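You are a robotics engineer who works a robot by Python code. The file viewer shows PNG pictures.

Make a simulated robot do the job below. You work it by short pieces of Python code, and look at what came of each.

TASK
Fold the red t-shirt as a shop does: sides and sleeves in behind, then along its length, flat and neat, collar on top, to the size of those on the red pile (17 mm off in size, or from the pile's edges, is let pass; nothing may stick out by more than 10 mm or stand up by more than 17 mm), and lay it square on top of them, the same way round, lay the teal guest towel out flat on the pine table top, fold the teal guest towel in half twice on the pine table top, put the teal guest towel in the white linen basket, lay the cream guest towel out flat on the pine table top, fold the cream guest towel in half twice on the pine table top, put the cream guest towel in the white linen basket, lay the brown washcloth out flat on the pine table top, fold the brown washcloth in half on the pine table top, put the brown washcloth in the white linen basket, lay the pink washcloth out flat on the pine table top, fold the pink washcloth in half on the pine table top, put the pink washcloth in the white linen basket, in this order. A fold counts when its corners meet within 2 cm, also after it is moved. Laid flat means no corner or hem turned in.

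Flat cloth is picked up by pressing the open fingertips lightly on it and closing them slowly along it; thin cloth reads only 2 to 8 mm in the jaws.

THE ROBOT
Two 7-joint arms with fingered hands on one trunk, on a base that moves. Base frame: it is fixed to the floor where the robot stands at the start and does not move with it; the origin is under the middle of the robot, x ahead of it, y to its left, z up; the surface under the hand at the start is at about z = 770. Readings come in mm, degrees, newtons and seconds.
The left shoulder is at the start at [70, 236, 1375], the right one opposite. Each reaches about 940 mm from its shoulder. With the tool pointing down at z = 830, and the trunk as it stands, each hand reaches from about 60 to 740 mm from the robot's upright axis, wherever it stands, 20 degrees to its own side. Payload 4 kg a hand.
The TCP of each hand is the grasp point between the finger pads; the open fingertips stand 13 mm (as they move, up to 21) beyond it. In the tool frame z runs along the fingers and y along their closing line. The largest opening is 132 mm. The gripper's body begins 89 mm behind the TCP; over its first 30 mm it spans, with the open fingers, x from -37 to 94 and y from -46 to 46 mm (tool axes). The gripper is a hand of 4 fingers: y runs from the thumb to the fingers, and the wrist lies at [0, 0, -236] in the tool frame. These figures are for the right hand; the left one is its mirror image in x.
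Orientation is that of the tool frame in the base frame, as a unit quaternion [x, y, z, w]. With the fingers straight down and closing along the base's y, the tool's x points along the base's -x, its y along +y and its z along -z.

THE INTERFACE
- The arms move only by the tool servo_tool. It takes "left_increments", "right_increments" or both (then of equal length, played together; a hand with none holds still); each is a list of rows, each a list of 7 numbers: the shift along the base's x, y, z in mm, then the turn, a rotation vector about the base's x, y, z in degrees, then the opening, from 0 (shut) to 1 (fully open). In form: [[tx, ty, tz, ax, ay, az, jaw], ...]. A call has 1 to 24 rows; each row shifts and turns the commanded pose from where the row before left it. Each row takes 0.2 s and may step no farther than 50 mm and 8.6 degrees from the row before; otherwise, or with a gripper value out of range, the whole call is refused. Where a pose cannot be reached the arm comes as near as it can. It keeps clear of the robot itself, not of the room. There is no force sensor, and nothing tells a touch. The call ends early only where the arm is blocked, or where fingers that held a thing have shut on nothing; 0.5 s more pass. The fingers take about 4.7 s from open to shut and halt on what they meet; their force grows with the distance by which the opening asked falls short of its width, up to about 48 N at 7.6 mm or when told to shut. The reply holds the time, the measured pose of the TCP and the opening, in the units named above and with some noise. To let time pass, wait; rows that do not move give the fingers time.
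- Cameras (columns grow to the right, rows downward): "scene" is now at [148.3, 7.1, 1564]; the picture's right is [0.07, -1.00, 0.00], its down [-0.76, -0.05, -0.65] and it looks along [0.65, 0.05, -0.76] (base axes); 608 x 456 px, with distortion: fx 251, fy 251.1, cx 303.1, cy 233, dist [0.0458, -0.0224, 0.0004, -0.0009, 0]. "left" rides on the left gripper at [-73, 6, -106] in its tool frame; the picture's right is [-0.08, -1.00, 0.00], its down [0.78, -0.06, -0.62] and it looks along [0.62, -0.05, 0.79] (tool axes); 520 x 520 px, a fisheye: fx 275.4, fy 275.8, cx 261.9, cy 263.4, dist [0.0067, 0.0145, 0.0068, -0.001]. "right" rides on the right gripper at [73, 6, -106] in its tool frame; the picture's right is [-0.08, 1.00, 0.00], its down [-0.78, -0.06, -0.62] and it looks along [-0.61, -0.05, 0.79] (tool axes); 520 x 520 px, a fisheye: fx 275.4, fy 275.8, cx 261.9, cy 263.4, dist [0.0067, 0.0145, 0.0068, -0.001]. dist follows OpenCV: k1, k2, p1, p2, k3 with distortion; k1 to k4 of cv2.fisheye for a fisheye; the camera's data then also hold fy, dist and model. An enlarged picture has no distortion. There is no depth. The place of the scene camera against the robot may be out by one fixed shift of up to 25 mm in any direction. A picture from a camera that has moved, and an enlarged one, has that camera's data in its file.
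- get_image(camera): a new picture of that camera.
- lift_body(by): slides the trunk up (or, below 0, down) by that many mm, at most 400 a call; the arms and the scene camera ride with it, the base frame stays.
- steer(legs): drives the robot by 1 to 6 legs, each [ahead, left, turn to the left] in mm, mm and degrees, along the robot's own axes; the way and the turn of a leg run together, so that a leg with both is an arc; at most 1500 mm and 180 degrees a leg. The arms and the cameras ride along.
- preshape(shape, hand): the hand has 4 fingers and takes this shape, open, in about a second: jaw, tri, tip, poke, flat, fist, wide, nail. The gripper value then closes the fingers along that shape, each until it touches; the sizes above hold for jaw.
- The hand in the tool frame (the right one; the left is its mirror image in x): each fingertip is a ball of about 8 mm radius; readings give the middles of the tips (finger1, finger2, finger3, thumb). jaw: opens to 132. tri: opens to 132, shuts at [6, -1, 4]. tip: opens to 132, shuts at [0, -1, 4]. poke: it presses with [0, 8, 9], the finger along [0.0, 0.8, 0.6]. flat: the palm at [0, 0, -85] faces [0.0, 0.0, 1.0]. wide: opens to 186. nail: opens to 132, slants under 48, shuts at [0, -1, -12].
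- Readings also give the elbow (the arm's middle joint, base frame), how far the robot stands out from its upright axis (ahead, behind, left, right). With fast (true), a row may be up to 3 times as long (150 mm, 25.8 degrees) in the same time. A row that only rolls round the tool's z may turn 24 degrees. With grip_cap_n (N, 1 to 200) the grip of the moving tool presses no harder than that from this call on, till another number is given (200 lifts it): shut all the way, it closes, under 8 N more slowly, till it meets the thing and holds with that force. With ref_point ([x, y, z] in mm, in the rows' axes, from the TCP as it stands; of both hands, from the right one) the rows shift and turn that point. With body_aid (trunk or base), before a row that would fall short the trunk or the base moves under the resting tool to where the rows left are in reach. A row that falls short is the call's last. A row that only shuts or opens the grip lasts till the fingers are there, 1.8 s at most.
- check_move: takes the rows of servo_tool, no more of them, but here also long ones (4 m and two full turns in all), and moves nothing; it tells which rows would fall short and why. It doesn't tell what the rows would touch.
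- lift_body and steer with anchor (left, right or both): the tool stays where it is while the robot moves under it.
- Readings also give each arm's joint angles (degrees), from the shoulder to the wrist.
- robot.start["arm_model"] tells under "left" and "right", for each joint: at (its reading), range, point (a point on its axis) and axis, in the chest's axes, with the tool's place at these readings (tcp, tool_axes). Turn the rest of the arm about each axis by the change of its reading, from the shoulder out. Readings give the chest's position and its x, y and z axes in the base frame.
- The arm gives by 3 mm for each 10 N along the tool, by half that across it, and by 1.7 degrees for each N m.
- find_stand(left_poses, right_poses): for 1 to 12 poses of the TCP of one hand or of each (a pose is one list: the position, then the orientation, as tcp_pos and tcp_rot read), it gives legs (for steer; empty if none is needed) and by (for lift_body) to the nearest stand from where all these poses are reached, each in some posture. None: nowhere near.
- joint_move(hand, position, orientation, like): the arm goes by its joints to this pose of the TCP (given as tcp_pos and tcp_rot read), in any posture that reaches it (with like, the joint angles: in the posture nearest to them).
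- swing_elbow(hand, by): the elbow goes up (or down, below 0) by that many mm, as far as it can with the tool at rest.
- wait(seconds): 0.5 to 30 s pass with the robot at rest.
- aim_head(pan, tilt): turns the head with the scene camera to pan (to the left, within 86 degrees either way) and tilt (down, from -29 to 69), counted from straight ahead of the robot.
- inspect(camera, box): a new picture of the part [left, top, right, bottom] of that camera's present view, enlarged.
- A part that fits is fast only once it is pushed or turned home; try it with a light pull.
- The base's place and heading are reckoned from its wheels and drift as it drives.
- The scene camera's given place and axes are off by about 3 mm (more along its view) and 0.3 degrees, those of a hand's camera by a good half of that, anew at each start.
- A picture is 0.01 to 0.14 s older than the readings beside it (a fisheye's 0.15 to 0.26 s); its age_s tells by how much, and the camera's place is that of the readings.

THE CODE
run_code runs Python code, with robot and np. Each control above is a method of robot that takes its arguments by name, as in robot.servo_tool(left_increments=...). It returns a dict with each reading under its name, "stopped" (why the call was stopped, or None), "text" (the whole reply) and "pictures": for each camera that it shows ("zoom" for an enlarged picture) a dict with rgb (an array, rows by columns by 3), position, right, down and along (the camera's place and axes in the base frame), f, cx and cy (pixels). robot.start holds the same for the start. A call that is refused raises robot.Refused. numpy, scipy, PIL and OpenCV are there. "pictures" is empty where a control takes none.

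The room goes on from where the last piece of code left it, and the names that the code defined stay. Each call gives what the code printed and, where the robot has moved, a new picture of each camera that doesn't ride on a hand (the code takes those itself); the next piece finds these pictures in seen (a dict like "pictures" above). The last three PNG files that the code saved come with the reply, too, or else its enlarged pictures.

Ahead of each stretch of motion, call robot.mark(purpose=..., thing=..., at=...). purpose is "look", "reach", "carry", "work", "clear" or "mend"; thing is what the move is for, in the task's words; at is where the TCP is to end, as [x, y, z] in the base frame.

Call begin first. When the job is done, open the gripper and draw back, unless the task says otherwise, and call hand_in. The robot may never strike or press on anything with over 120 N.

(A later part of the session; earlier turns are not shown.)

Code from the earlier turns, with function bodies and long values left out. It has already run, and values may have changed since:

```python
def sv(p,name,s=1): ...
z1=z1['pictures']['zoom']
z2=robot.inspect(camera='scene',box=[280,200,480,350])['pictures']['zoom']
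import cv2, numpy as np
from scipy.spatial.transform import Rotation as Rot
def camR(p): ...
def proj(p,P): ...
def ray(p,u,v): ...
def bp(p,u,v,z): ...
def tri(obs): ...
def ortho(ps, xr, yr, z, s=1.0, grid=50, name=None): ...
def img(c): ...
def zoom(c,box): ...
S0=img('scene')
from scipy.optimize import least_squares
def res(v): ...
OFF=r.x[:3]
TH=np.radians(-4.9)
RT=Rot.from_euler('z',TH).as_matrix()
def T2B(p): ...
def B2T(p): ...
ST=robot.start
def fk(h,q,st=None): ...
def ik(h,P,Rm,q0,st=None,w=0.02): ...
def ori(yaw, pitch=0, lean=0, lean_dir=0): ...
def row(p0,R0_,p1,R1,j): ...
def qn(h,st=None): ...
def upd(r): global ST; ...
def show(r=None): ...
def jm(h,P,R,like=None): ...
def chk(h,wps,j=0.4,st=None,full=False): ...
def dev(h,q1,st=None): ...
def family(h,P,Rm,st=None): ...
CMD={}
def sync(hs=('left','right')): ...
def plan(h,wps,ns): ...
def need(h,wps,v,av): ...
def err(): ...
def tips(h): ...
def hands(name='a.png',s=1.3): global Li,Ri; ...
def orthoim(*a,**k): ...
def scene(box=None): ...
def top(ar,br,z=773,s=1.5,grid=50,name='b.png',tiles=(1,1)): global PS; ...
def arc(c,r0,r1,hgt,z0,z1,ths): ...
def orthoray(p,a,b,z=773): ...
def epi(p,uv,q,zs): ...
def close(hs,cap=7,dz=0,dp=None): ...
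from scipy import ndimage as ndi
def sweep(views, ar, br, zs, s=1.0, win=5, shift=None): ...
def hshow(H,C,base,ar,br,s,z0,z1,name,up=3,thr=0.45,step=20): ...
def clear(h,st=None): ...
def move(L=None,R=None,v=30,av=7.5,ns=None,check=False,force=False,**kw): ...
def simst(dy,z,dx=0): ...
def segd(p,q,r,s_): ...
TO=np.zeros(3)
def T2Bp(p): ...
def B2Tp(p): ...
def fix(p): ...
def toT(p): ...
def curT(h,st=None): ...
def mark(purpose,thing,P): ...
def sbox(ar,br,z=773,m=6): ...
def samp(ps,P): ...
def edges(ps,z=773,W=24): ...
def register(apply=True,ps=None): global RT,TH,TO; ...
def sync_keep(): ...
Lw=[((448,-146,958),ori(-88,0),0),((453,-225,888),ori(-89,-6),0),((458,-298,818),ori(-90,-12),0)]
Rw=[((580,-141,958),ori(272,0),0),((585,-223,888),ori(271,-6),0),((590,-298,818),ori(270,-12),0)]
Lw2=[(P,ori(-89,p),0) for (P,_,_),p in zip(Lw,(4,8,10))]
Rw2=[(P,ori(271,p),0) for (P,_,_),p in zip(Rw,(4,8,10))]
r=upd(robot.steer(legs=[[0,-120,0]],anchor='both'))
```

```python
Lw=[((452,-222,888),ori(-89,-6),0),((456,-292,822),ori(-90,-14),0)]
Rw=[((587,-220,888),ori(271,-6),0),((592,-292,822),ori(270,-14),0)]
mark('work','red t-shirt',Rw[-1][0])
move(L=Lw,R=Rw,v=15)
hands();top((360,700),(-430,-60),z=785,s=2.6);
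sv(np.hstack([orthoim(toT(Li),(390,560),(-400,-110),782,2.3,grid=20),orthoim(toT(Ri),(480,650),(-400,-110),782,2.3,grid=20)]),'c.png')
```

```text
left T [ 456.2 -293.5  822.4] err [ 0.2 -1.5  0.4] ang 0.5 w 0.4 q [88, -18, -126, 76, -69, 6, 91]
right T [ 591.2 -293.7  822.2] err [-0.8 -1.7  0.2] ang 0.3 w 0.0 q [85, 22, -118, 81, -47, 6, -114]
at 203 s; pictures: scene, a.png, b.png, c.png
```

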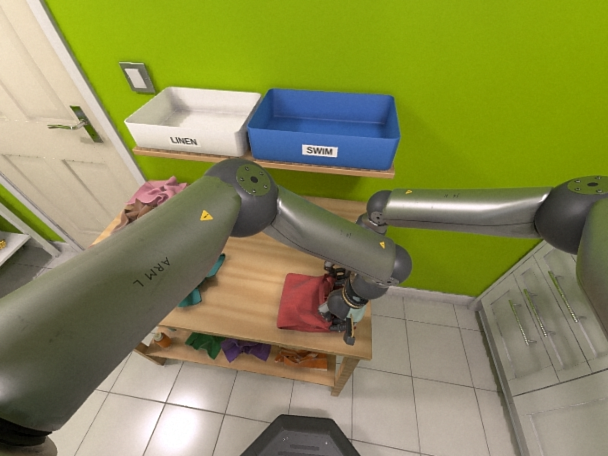

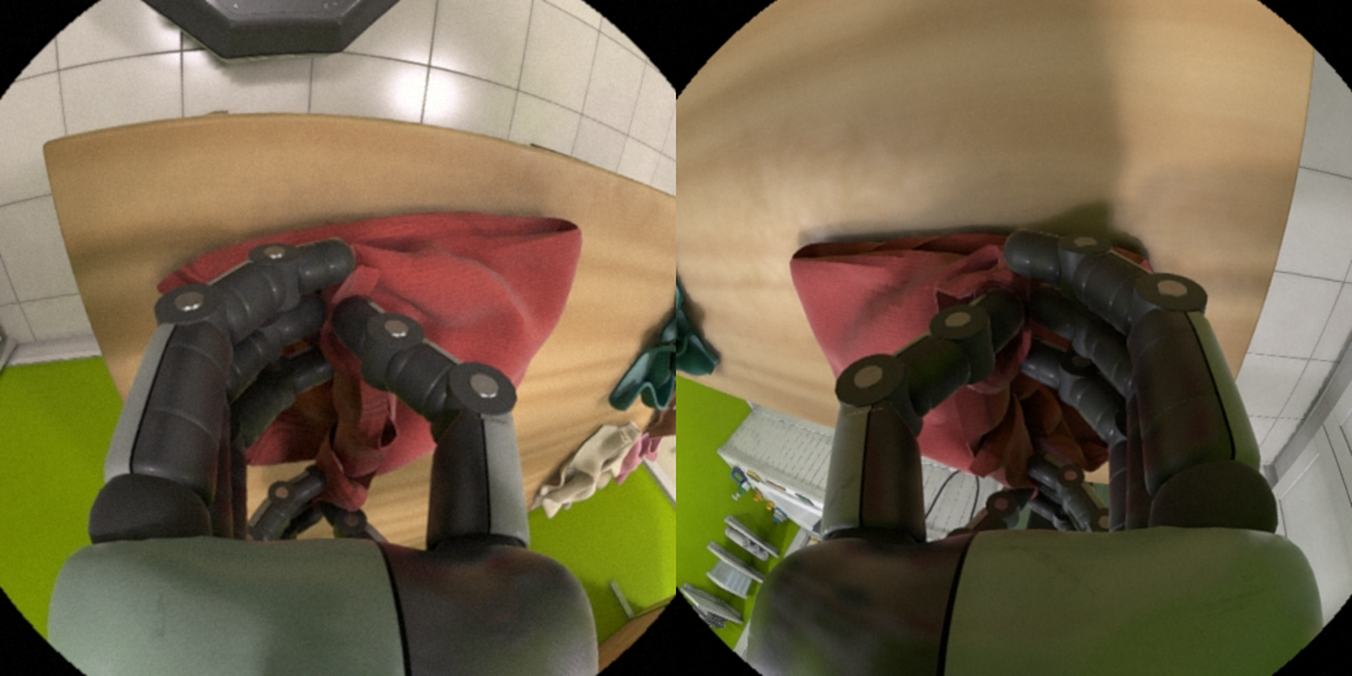

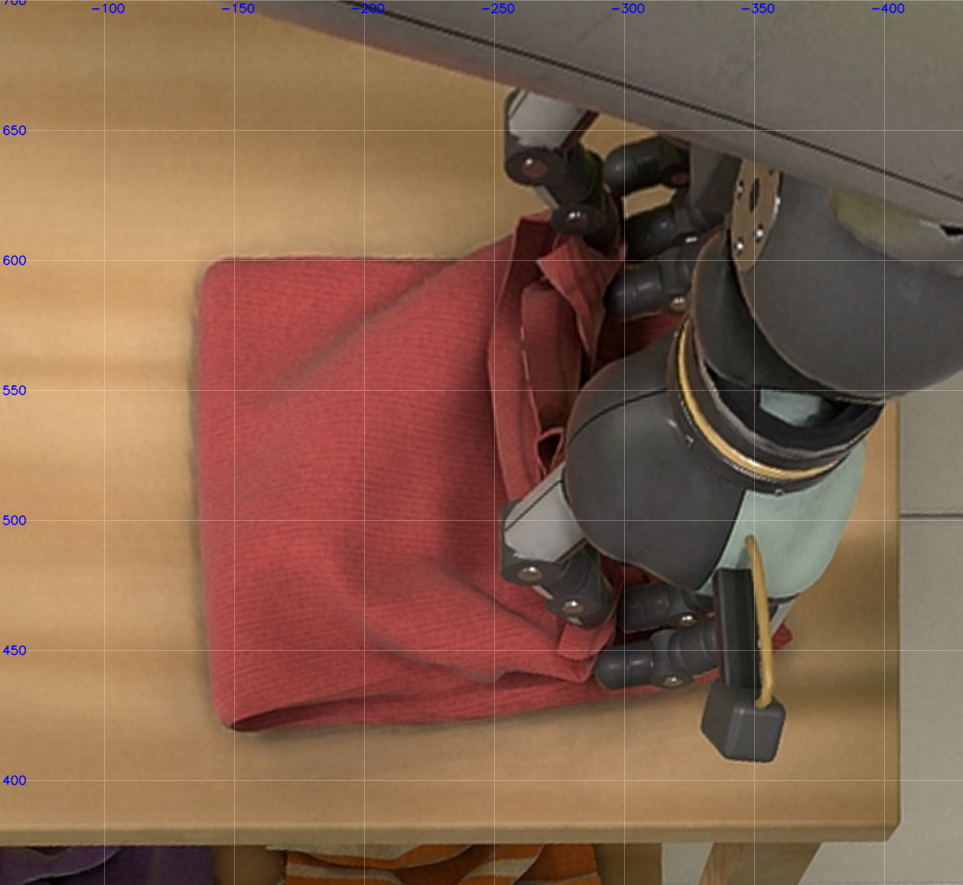

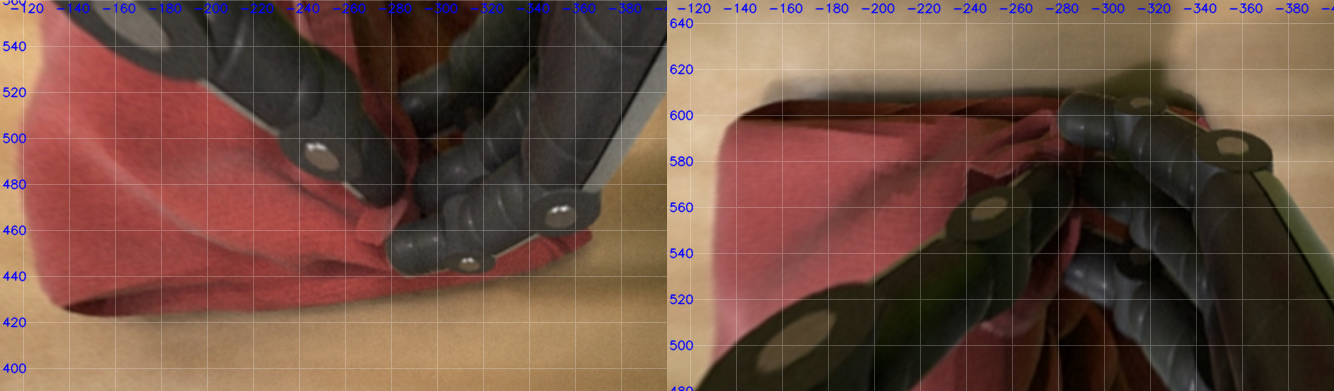

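```python
Lw=[((455,-310,801),ori(-90,-18),0)];Rw=[((592,-311,801),ori(270,-18),0)]
mark('work','red t-shirt',Rw[-1][0])
move(L=Lw,R=Rw,v=8)
top((360,700),(-430,-60),z=785,s=2.6,name='c.png');
Lw=[((455,-315,802),ori(-90,-14),14),((455,-323,804),ori(-90,-6),26),((456,-368,800),ori(-90,0),30),((458,-376,840),ori(-90,2),34)]
Rw=[((592,-316,802),ori(270,-14),14),((592,-324,804),ori(270,-6),26),((590,-368,800),ori(270,0),30),((586,-376,840),ori(270,2),34)]
mark('clear','red t-shirt',Rw[-1][0])
move(L=Lw,R=Rw,ns=[3,3,6,3])
hands();top((360,700),(-430,-60),z=785,s=2.6);
```

```text
left T [ 455.7 -311.9  801.6] err [ 0.7 -1.9  0.6] ang 0.2 w 0.4 q [77, -23, -120, 60, -81, -2, 81]
right T [ 591.5 -311.6  801.4] err [-0.5 -0.6  0.4] ang 0.4 w 0.0 q [82, 26, -118, 81, -42, 6, -119]
left T [ 457.9 -377.9  840.7] err [-0.1 -1.9  0.7] ang 0.2 w 33.7 q [80, -12, -108, 75, -70, -6, 82]
right T [ 585.6 -377.2  840.6] err [-0.4 -1.2  0.6] ang 0.3 w 34.0 q [91, 22, -122, 85, -60, 2, -111]
at 209 s; pictures: scene, c.png, a.png, b.png
```

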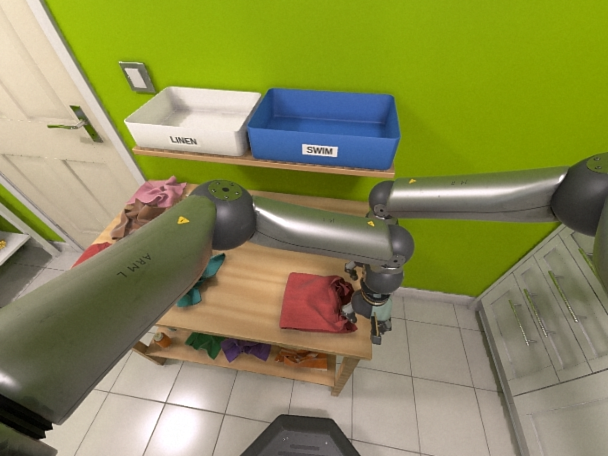

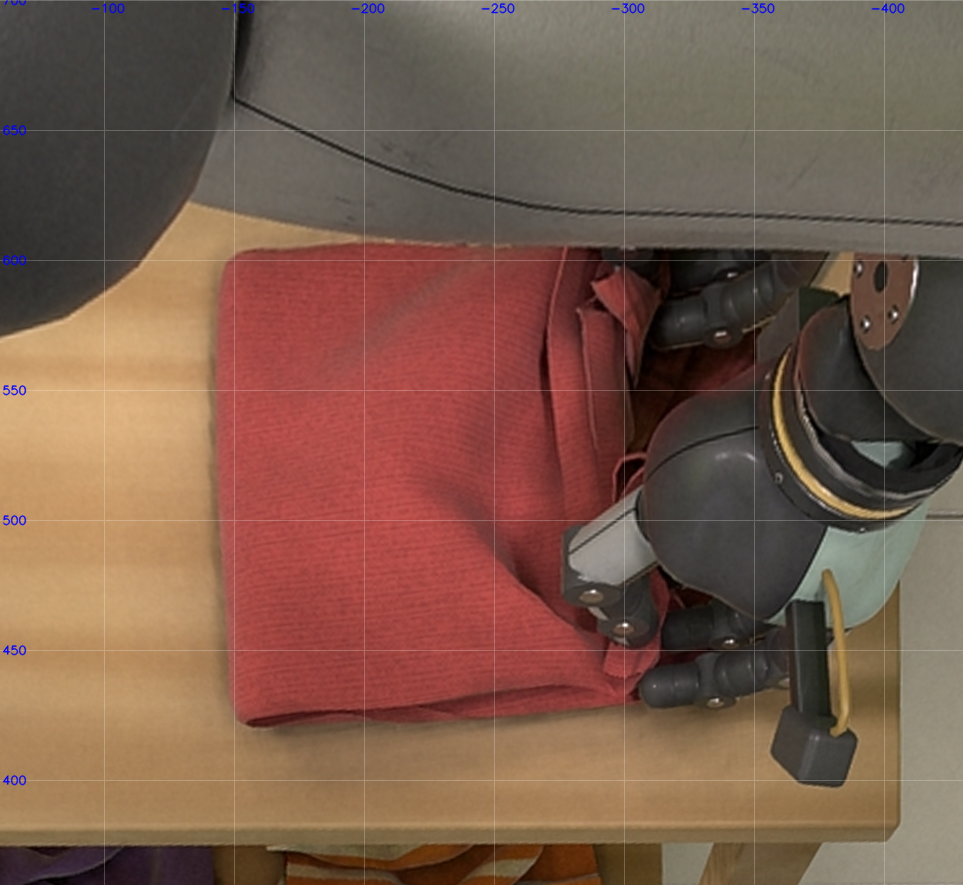

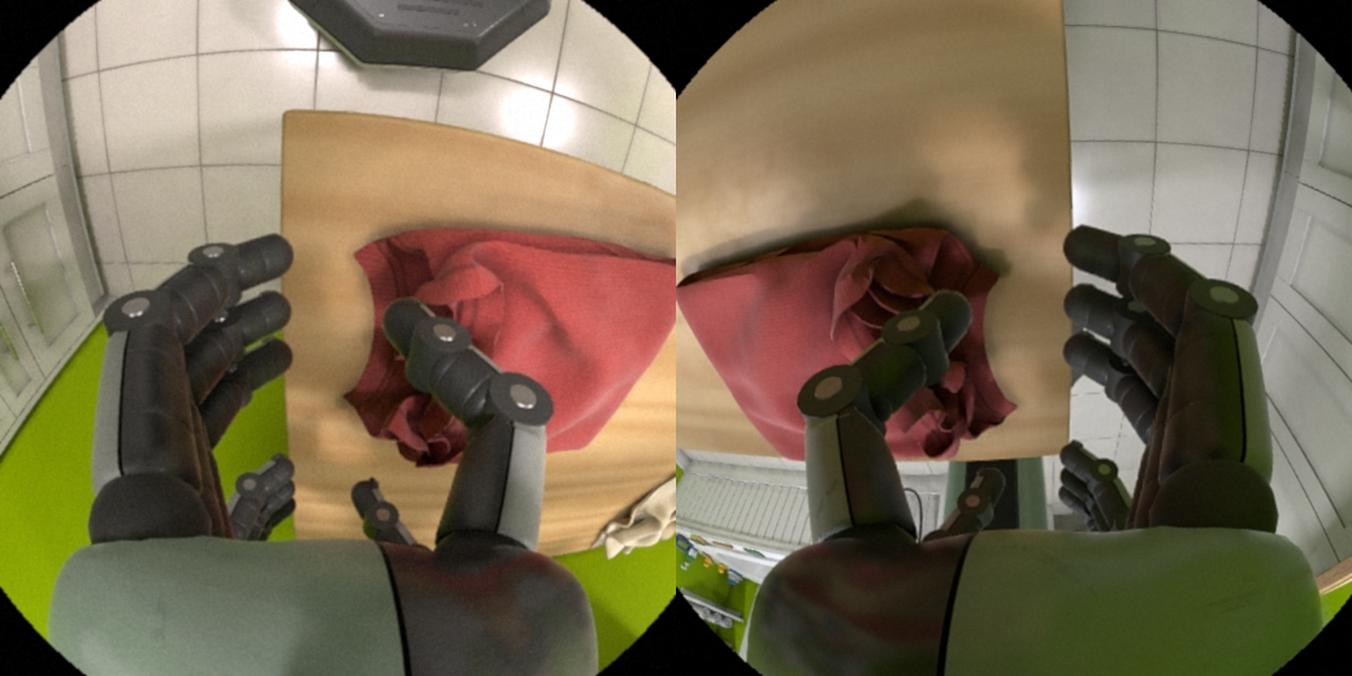

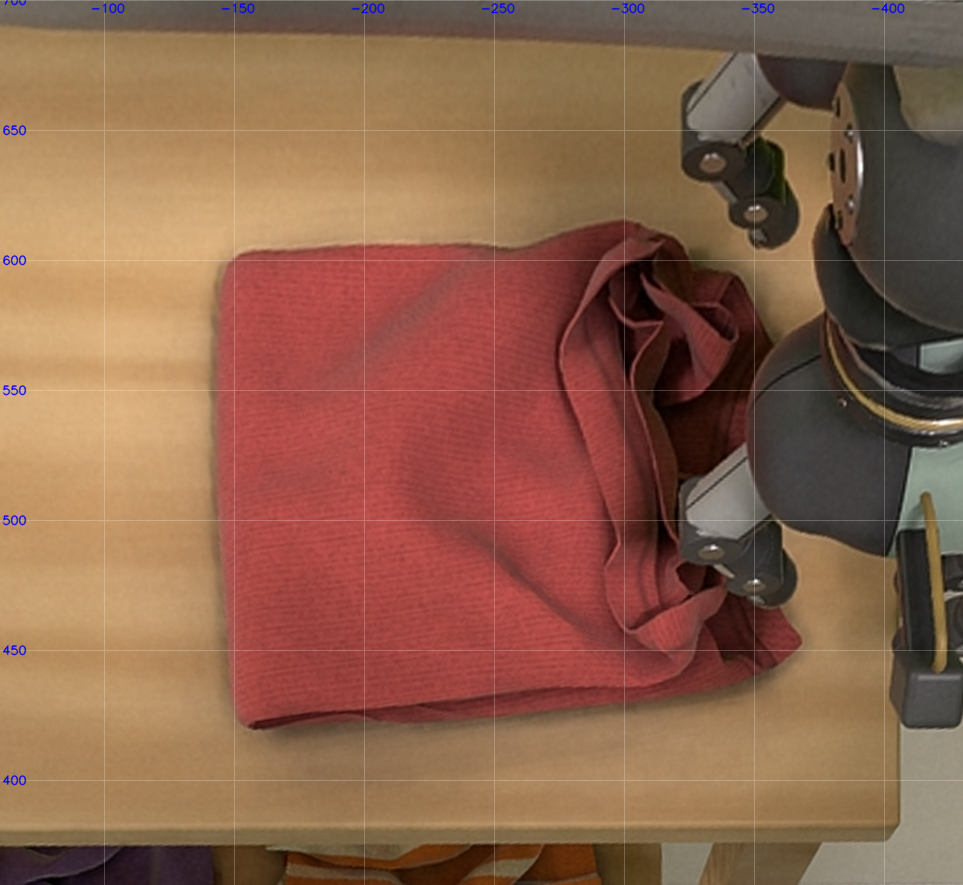

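```python
sa=scene(sbox((420,630),(-380,-230)));sv(sa,'a.png',1.7)
la=toT(zoom('left',[250,160,450,370]));ra=toT(zoom('right',[70,160,270,370]));sv(np.hstack([la['rgb'],ra['rgb']]),'c.png',1.35)
ar,br=(410,630),(-380,-130)
H,C=sweep([[scene(sbox(ar,br))],[toT(Li)]],ar,br,np.arange(770,835,1.0),win=4);hshow(H,C,[scene(sbox(ar,br))],ar,br,1,770,830,'b.png',up=3)
```

```text
at 209 s; pictures: a.png, c.png, b.png
```

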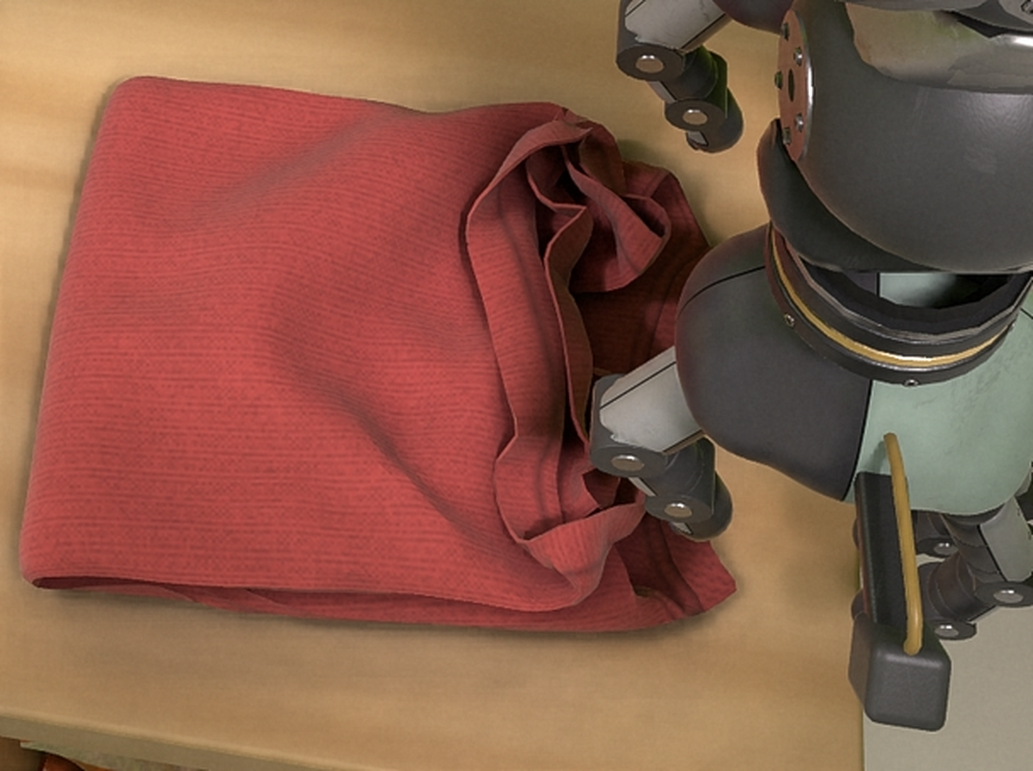

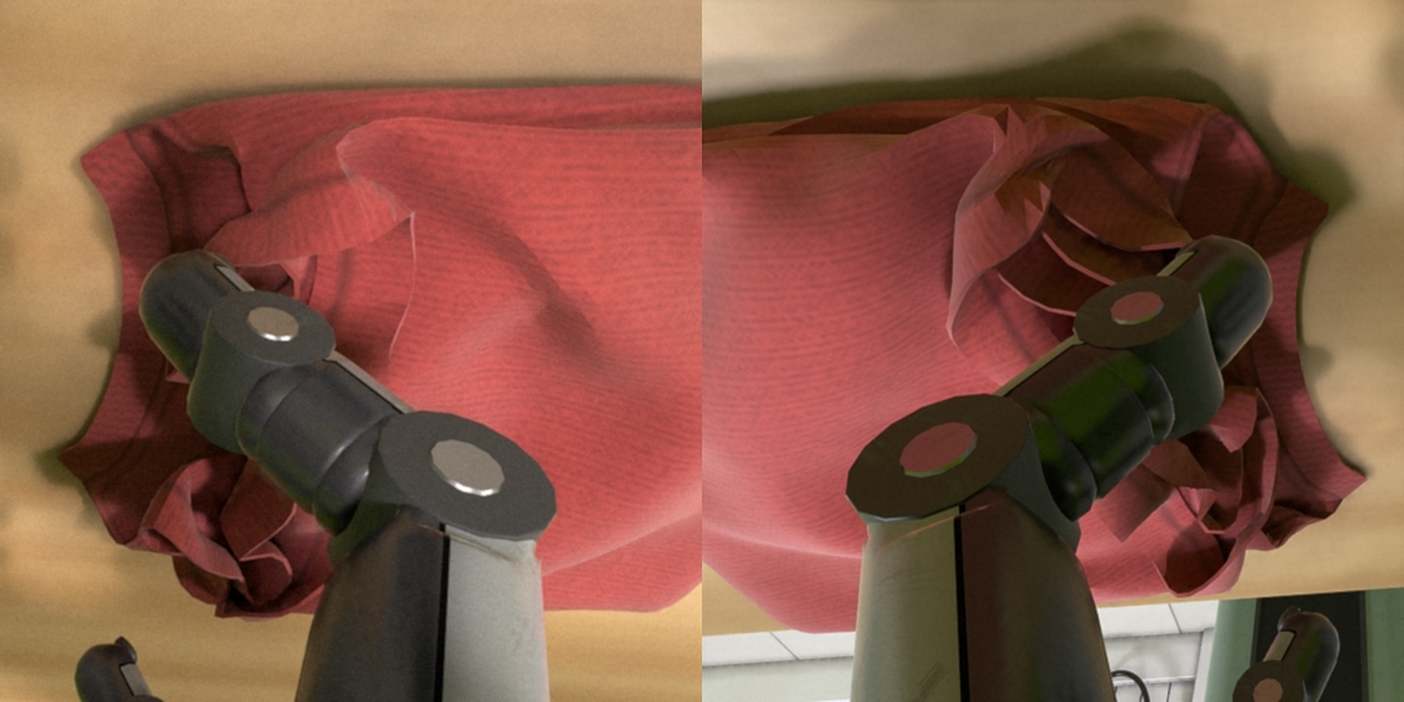

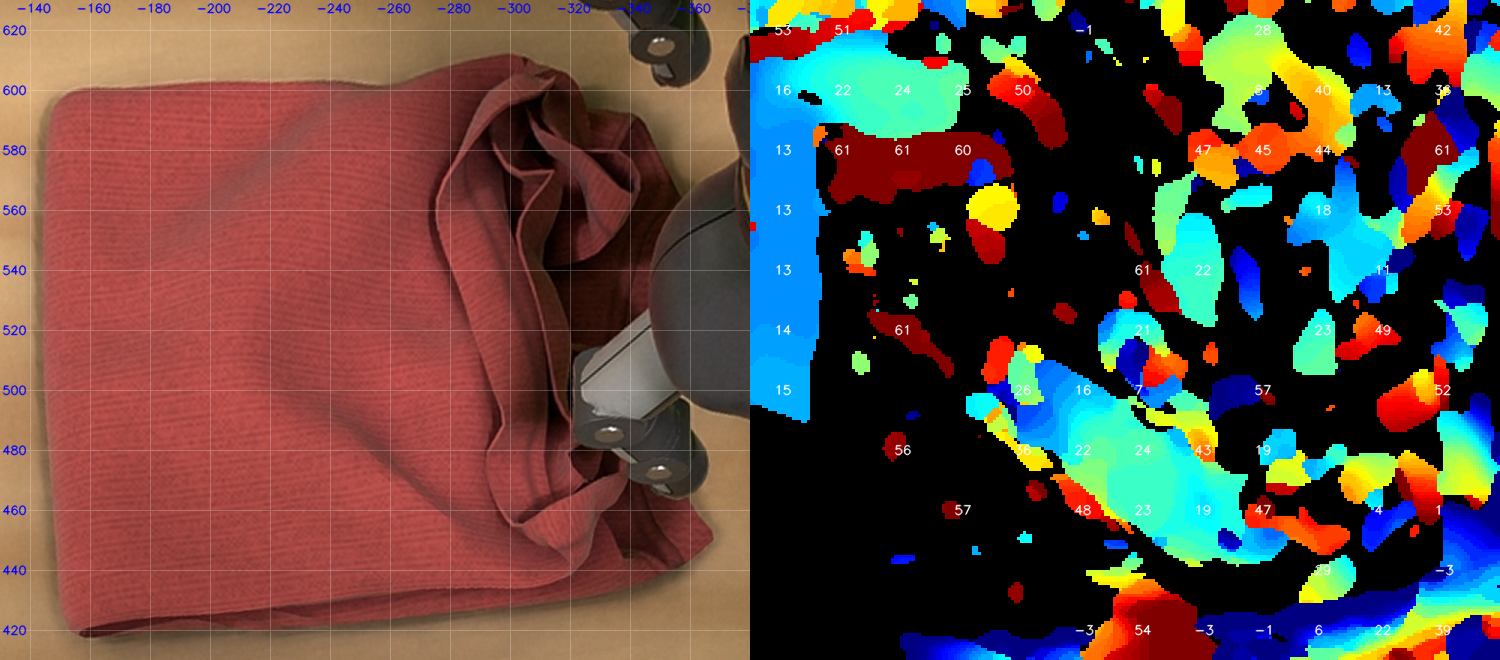

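```python
Lw=[((450,-260,870),ori(-89,0),34),((445,-150,860),ori(-88,3),34)]
Rw=[((560,-340,865),ori(270,0),44),((528,-303,850),ori(272,2),46)]
mark('mend','red t-shirt',(528,-303,806))
move(L=Lw,R=Rw,v=25)
move(R=[((528,-303,806),None,46)],v=9)
hands('c.png')
close(['right'])
hands()
```

```text
left T [ 444.4 -150.8  860.5] err [-0.6 -0.8  0.5] ang 0.3 w 33.7 q [85, 26, -110, 109, -68, -11, 78]
right T [ 527.4 -304.5  850.1] err [-0.6 -1.5  0.1] ang 0.1 w 45.1 q [90, 15, -118, 92, -64, -1, -100]
left T [ 444.5 -150.9  860.5] err [-0.5 -0.9  0.5] ang 0.2 w 33.7 q [85, 26, -110, 109, -68, -11, 78]
right T [ 527.3 -305.1  806.3] err [-0.7 -2.1  0.3] ang 0.2 w 45.1 q [86, 13, -121, 87, -60, -3, -102]
left T [ 444.5 -150.9  860.5] err [-0.5 -0.9  0.5] ang 0.2 w 33.7 q [85, 26, -110, 109, -68, -11, 78]
right T [ 527.4 -304.8  806.5] err [-0.6 -1.8  0.5] ang 0.2 w 12.9 q [86, 13, -121, 87, -60, -3, -102]
right w 3.0 [[23.3, 7.6, 4.2], [-0.1, 10.9, 5.2], [-22.8, 6.5, 3.8], [-0.2, -8.0, 2.1]]
at 218 s; pictures: scene, c.png, a.png
```

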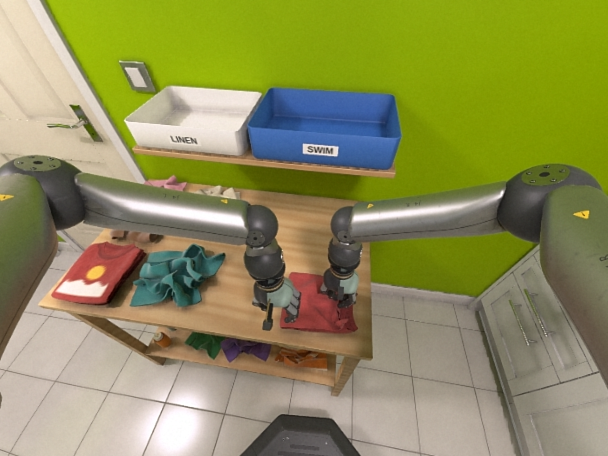

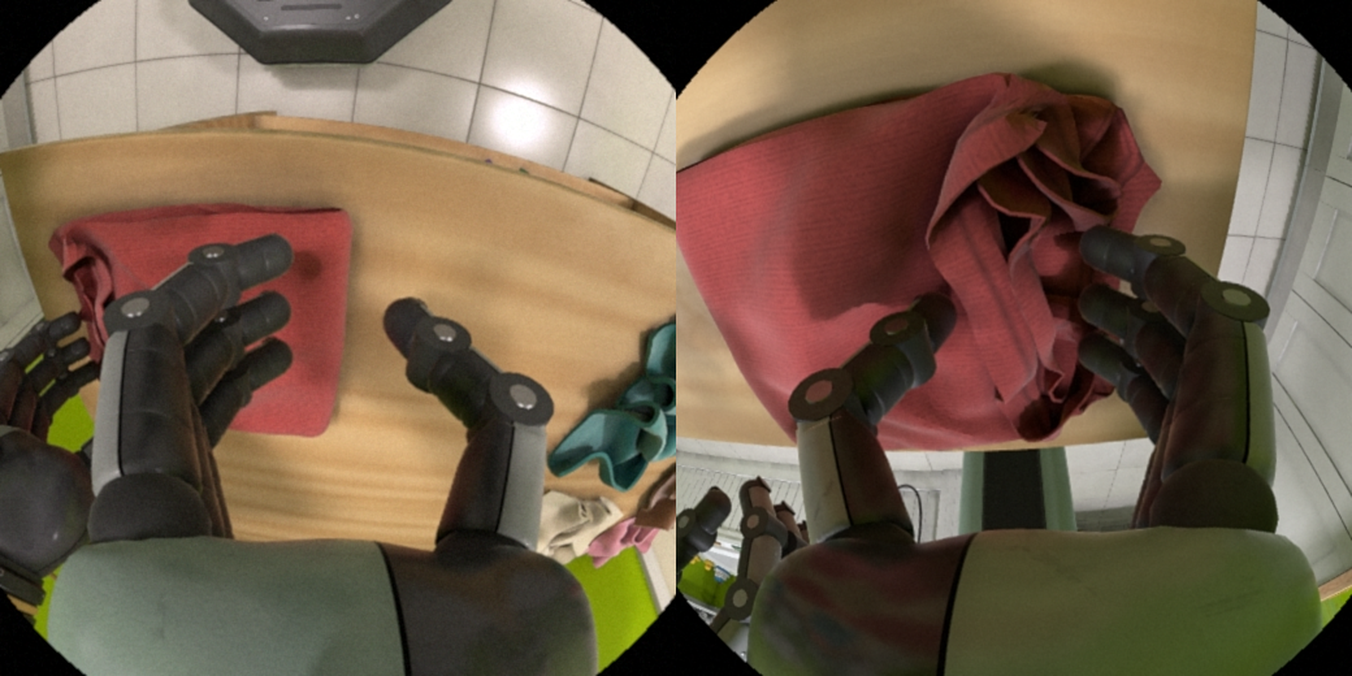

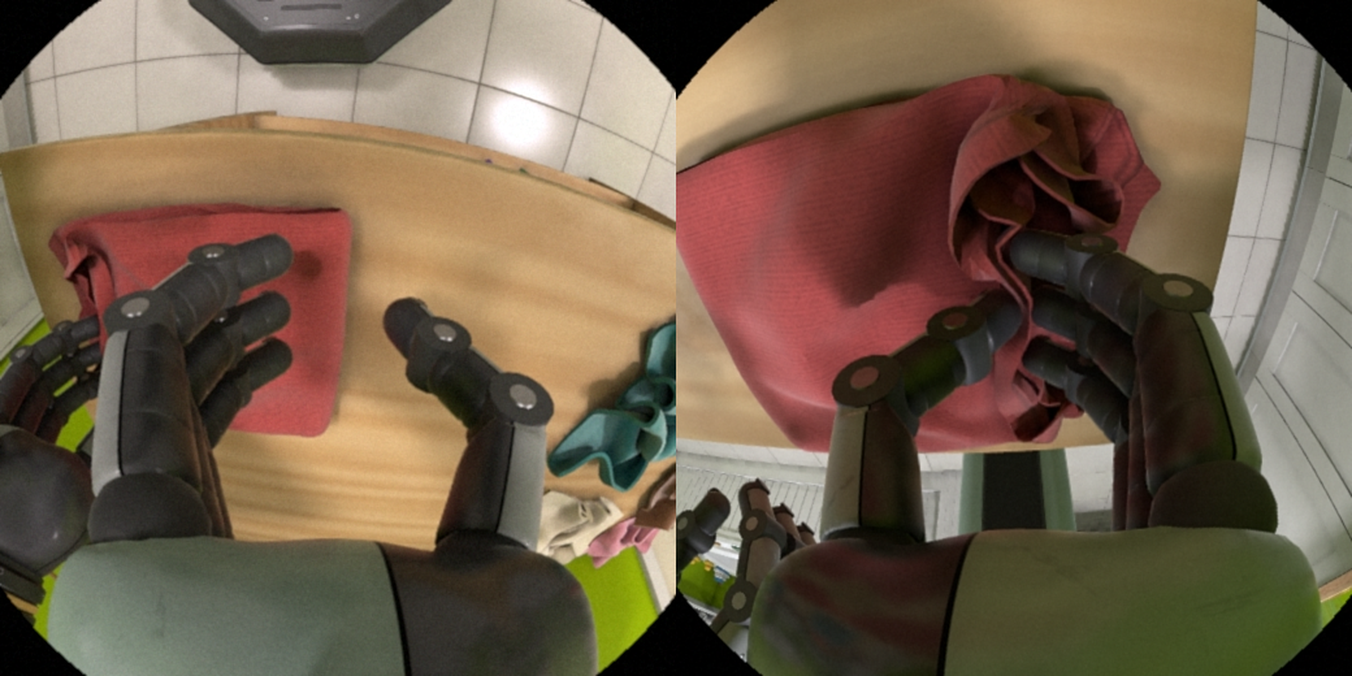

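```python
mark('mend','red t-shirt',(526,-329,797))
move(R=[((527,-318,804),ori(272,-20),0),((526,-329,797),ori(272,-42),0)],v=8,av=6)
hands();top((360,700),(-430,-60),z=785,s=2.6);
```

```text
left T [ 444.7 -151.4  860.7] err [-0.3 -1.4  0.7] ang 0.2 w 33.7 q [85, 26, -110, 109, -68, -11, 78]
right T [ 525.4 -330.7  797.5] err [-0.6 -1.7  0.5] ang 0.1 w 2.6 q [72, 45, -117, 92, -20, 15, -131]
at 221 s; pictures: scene, a.png, b.png
```

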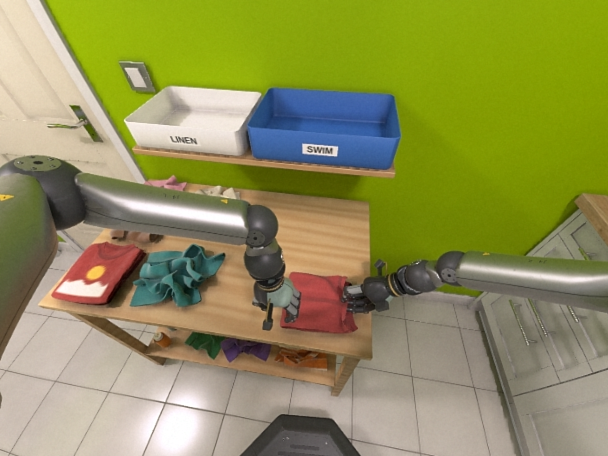

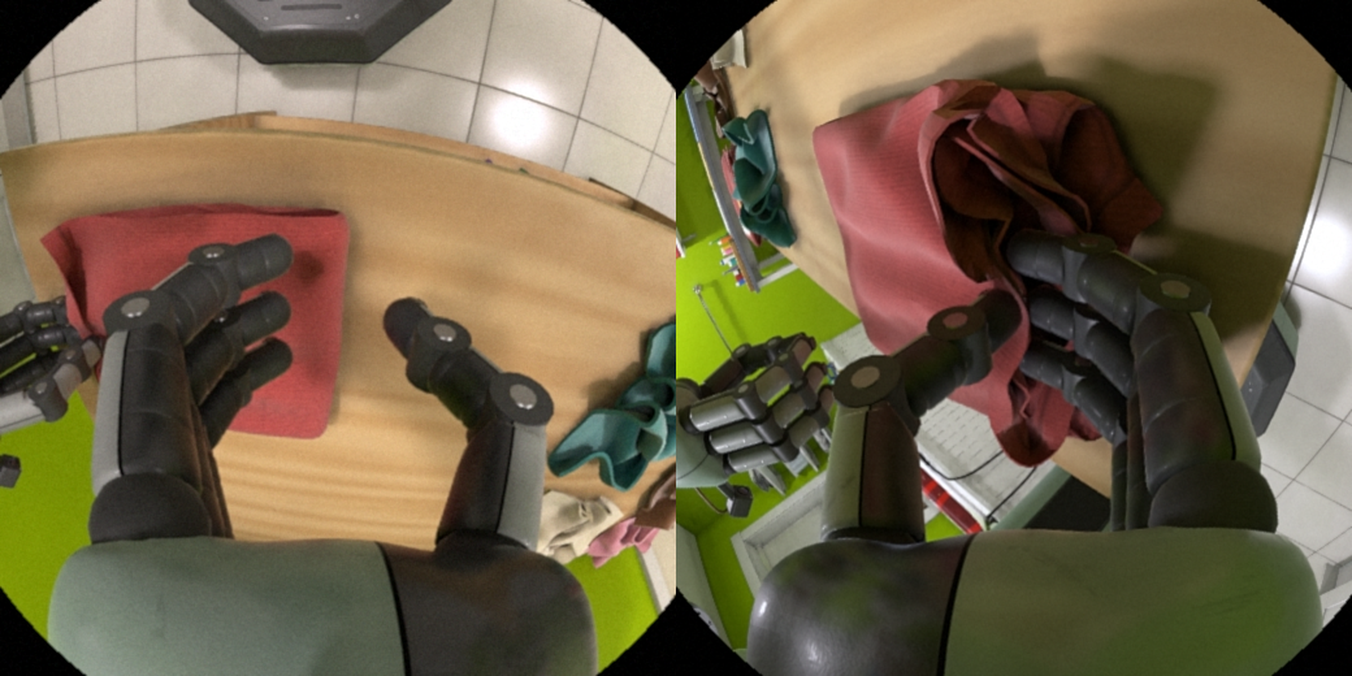

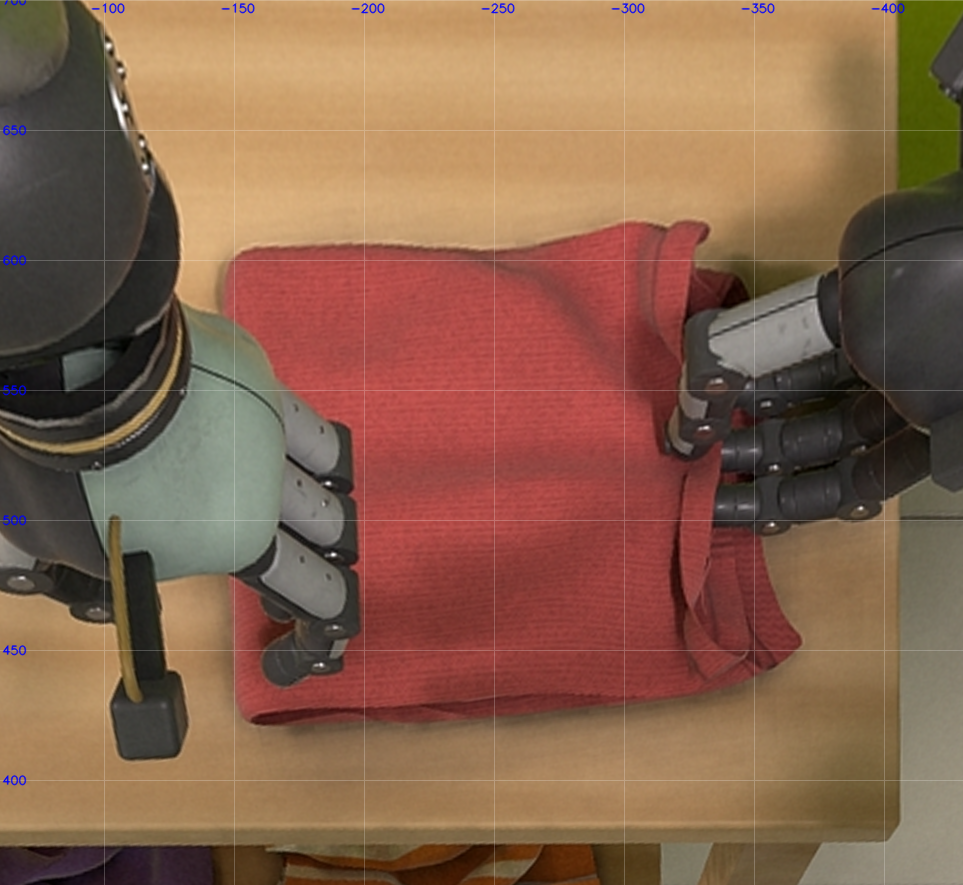

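```python
mark('clear','red t-shirt',(580,-170,865))
move(R=[((526,-331,799),None,14),((526,-366,799),ori(272,-30),16),((535,-370,850),ori(272,-10),26),((582,-160,865),ori(272,3),36)],L=[(None,None,None)]*3+[((445,-150,860),None,36)],ns=[3,5,3,8])
hands();top((360,700),(-430,-60),z=785,s=2.6);
sa=scene(sbox((420,630),(-380,-230)));sv(sa,'c.png',1.5)
```

```text
left T [ 444.8 -150.9  860.6] err [-0.2 -0.9  0.6] ang 0.2 w 34.0 q [84, 26, -110, 109, -67, -11, 78]
right T [ 581.6 -161.1  865.9] err [-0.4 -1.1  0.9] ang 0.3 w 34.8 q [88, -12, -120, 54, -68, 14, -107]
at 226 s; pictures: scene, a.png, b.png, c.png
```

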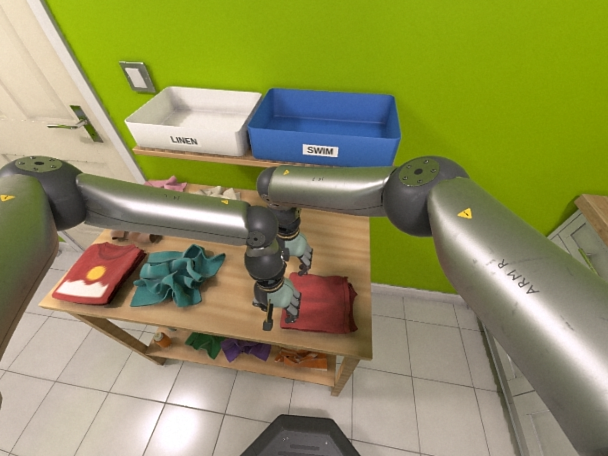

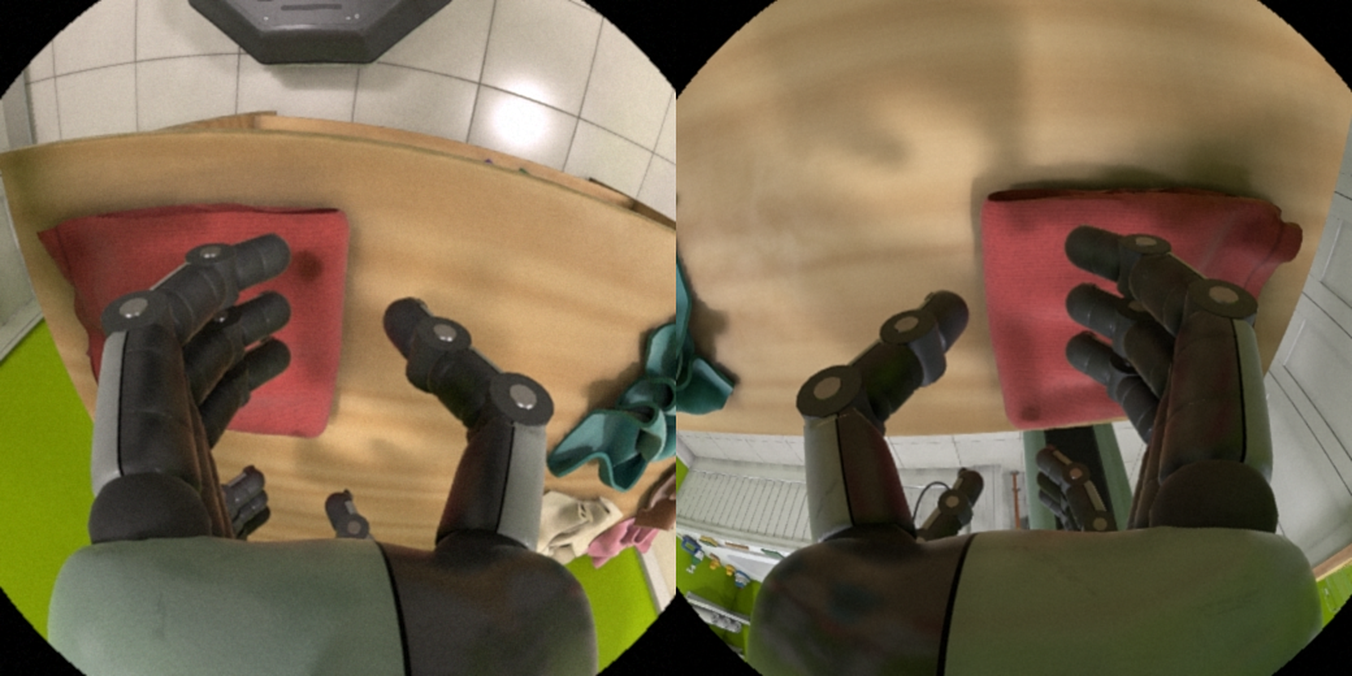

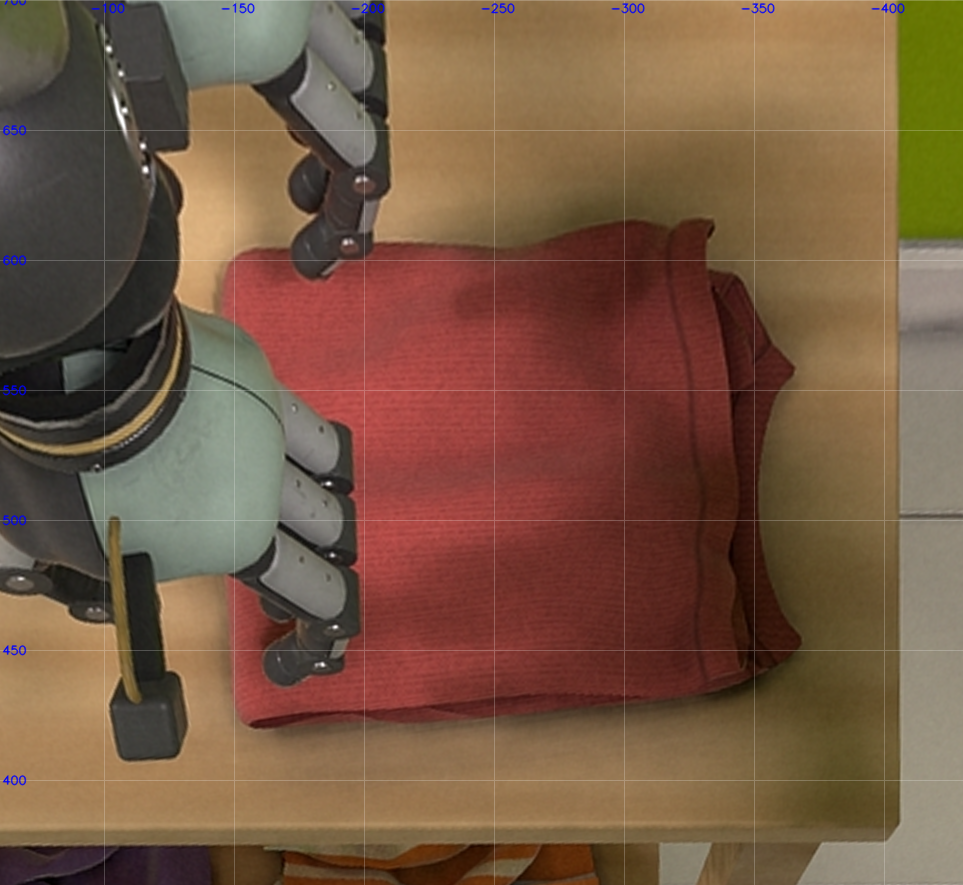

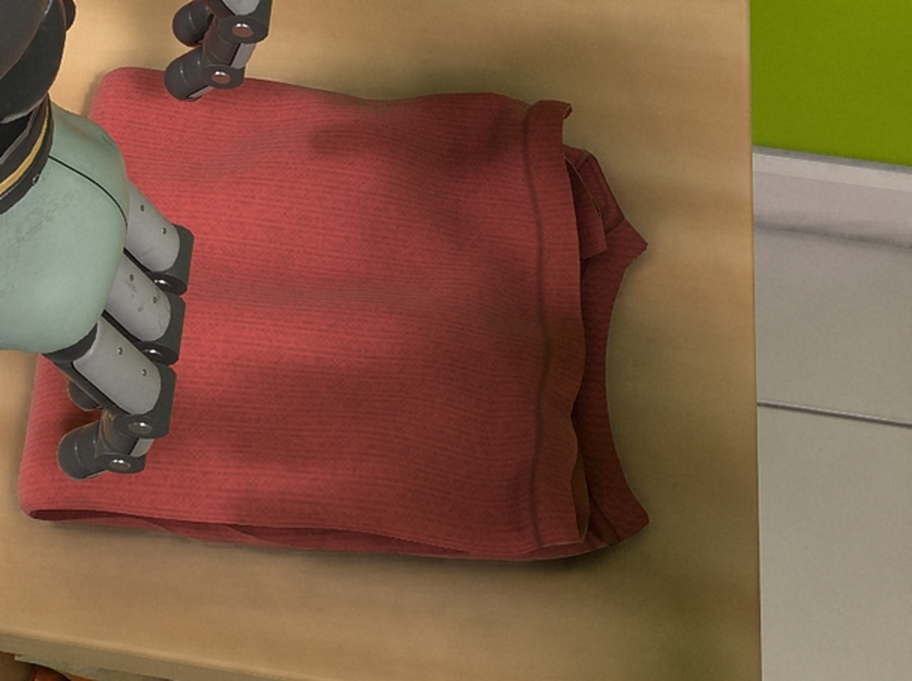

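```python
def T2Bp(p): return RT@np.asarray(p,float)+TO
for by,z in [(400,1313),(400,1375)]:
    s=dict(ST);s['chest position']=[4.5,by,z];print('---',by,z)
    ql=np.array([90,20,-110,100,-60,0,0.]);qr=np.array([90,10,-115,80,-65,10,-20.])
    for a,zz,pt in [(500,1040,-10),(560,1040,-25),(690,1020,-35),(600,935,-45),(500,840,-55),(430,826,-55)]:
        ql,el=ik('left',T2Bp((a,445+66,zz)),RT@ori(182,pt),ql,s);qr,er=ik('right',T2Bp((a,445-66,zz)),RT@ori(182,pt),qr,s)
        pl=fk('left',ql,s)[0];pr=fk('right',qr,s)[0]
        print(a,ql.round(),round(el),qr.round(),round(er),'j5-j5',round(np.linalg.norm(pl[4]-pr[4])),B2Tp(pl[4]).round(),B2Tp(pl[3]).round())
sv(np.hstack([orthoim(toT(Li),(400,520),(-220,-110),783,4,grid=20),orthoim(toT(Ri),(510,630),(-220,-110),783,4,grid=20)]),'b.png')
```

```text
--- 400 1313
500 [ 109.   20. -108.  102.  -73.    5.  -11.] 0 [ 108.   20. -107.  105.  -75.    4.   -3.] 0 j5-j5 130 [ 439.  508. 1349.] [ 327.  759. 1412.]
560 [ 108.   20. -111.  102.  -67.  -11.  -11.] 0 [ 108.   20. -111.  105.  -71.  -12.   -3.] 0 j5-j5 136 [ 441.  510. 1330.] [ 329.  757. 1408.]
690 [ 103.   12. -117.   79.  -53.  -15.  -26.] 0 [ 104.   15. -118.   83.  -56.  -17.  -19.] 0 j5-j5 148 [ 525.  514. 1286.] [ 350.  715. 1377.]
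600 [  96.   16. -124.  101.  -47.  -44.  -15.] 0 [  96.   15. -124.  102.  -55.  -46.   -3.] 0 j5-j5 149 [ 430.  519. 1179.] [ 348.  741. 1332.]
500 [  84.   10. -138.  106.  -38.  -73.   -7.] 0 [  72.   15. -121.  104.  -60.  -80.    1.] 0 j5-j5 139 [ 330.  514. 1050.] [ 351.  710. 1251.]
430 [  75.   15. -134.  113.  -39.  -86.  -10.] 0 [  58.   20. -112.  109.  -59.  -95.   -9.] 0 j5-j5 158 [ 275.  519. 1028.] [ 332.  734. 1202.]
--- 400 1375
500 [ 103.   19. -112.  101.  -68.   -1.  -12.] 0 [ 102.   19. -111.  103.  -71.   -2.   -4.] 0 j5-j5 133 [ 447.  510. 1350.] [ 338.  754. 1439.]
560 [ 102.   18. -115.  100.  -62.  -17.  -13.] 0 [ 102.   19. -114.  103.  -66.  -18.   -4.] 0 j5-j5 139 [ 448.  512. 1332.] [ 340.  751. 1434.]
690 [  97.   10. -121.   76.  -47.  -18.  -27.] 0 [  98.   14. -121.   80.  -51.  -21.  -20.] 0 j5-j5 152 [ 528.  516. 1287.] [ 356.  707. 1403.]
600 [  90.   14. -129.   94.  -37.  -46.  -20.] 0 [  89.   14. -128.   96.  -46.  -49.   -9.] 0 j5-j5 160 [ 432.  524. 1178.] [ 352.  728. 1355.]
500 [  79.    4. -146.   97.  -24.  -72.  -12.] 0 [  73.    7. -135.   95.  -41.  -76.   -2.] 0 j5-j5 150 [ 327.  520. 1050.] [ 349.  679. 1282.]
430 [  73.    6. -146.  102.  -24.  -82.  -11.] 0 [  63.   10. -131.   99.  -43.  -88.   -5.] 0 j5-j5 154 [ 271.  521. 1030.] [ 337.  685. 1249.]
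at 226 s; pictures: b.png
```

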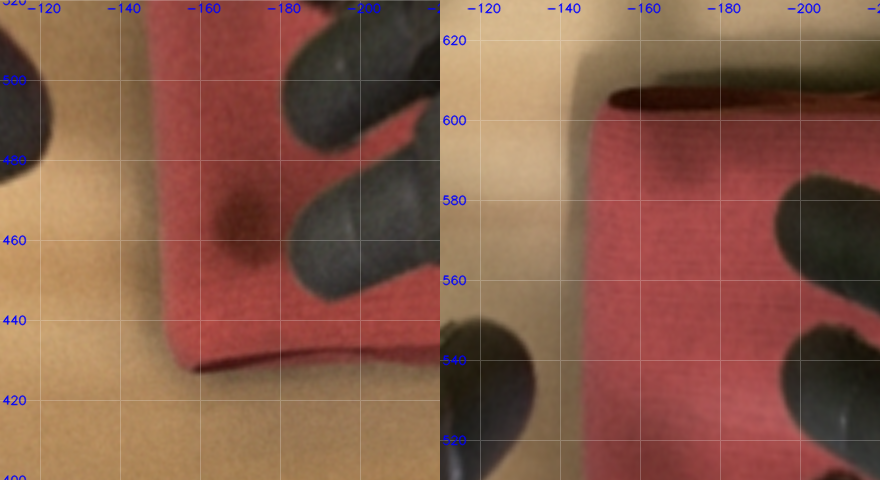

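```python
mark('reach','red t-shirt',(583,-163,787))
move(L=[((452,-165,815),ori(-88,7),34),((452,-165,789),None,34)],R=[((583,-162,815),ori(272,7),34),((583,-162,787),None,34)],v=[15,7])
hands('c.png')
close(['left','right'],dp={'left':(0,-8,0),'right':(0,-8,0)})
hands();top((360,700),(-430,-60),z=785,s=2.6);
```

```text
Traceback (most recent call last):
  File "code88", line 2, in <module>
    move(L=[((452,-165,815),ori(-88,7),34),((452,-165,789),None,34)],R=[((583,-162,815),ori(272,7),34),((583,-162,787),None,34)],v=[15,7])
    ~~~~^^^^^^^^^^^^^^^^^^^^^^^^^^^^^^^^^^^^^^^^^^^^^^^^^^^^^^^^^^^^^^^^^^^^^^^^^^^^^^^^^^^^^^^^^^^^^^^^^^^^^^^^^^^^^^^^^^^^^^^^^^^^^^^^^^
  File "code63", line 17, in move
    if not ok and not force: raise RuntimeError(t)
                             ^^^^^^^^^^^^^^^^^^^^^
RuntimeError: right hand would fall short: row 2 (row 2: the arm would meet the robot's body; short by 26.0 mm and 0.0 degrees; the last pose is in reach with the trunk moved by -150.0 mm; with body_aid the robot looks for a place from which the rows are in reach)
at 226 s; pictures: scene
```

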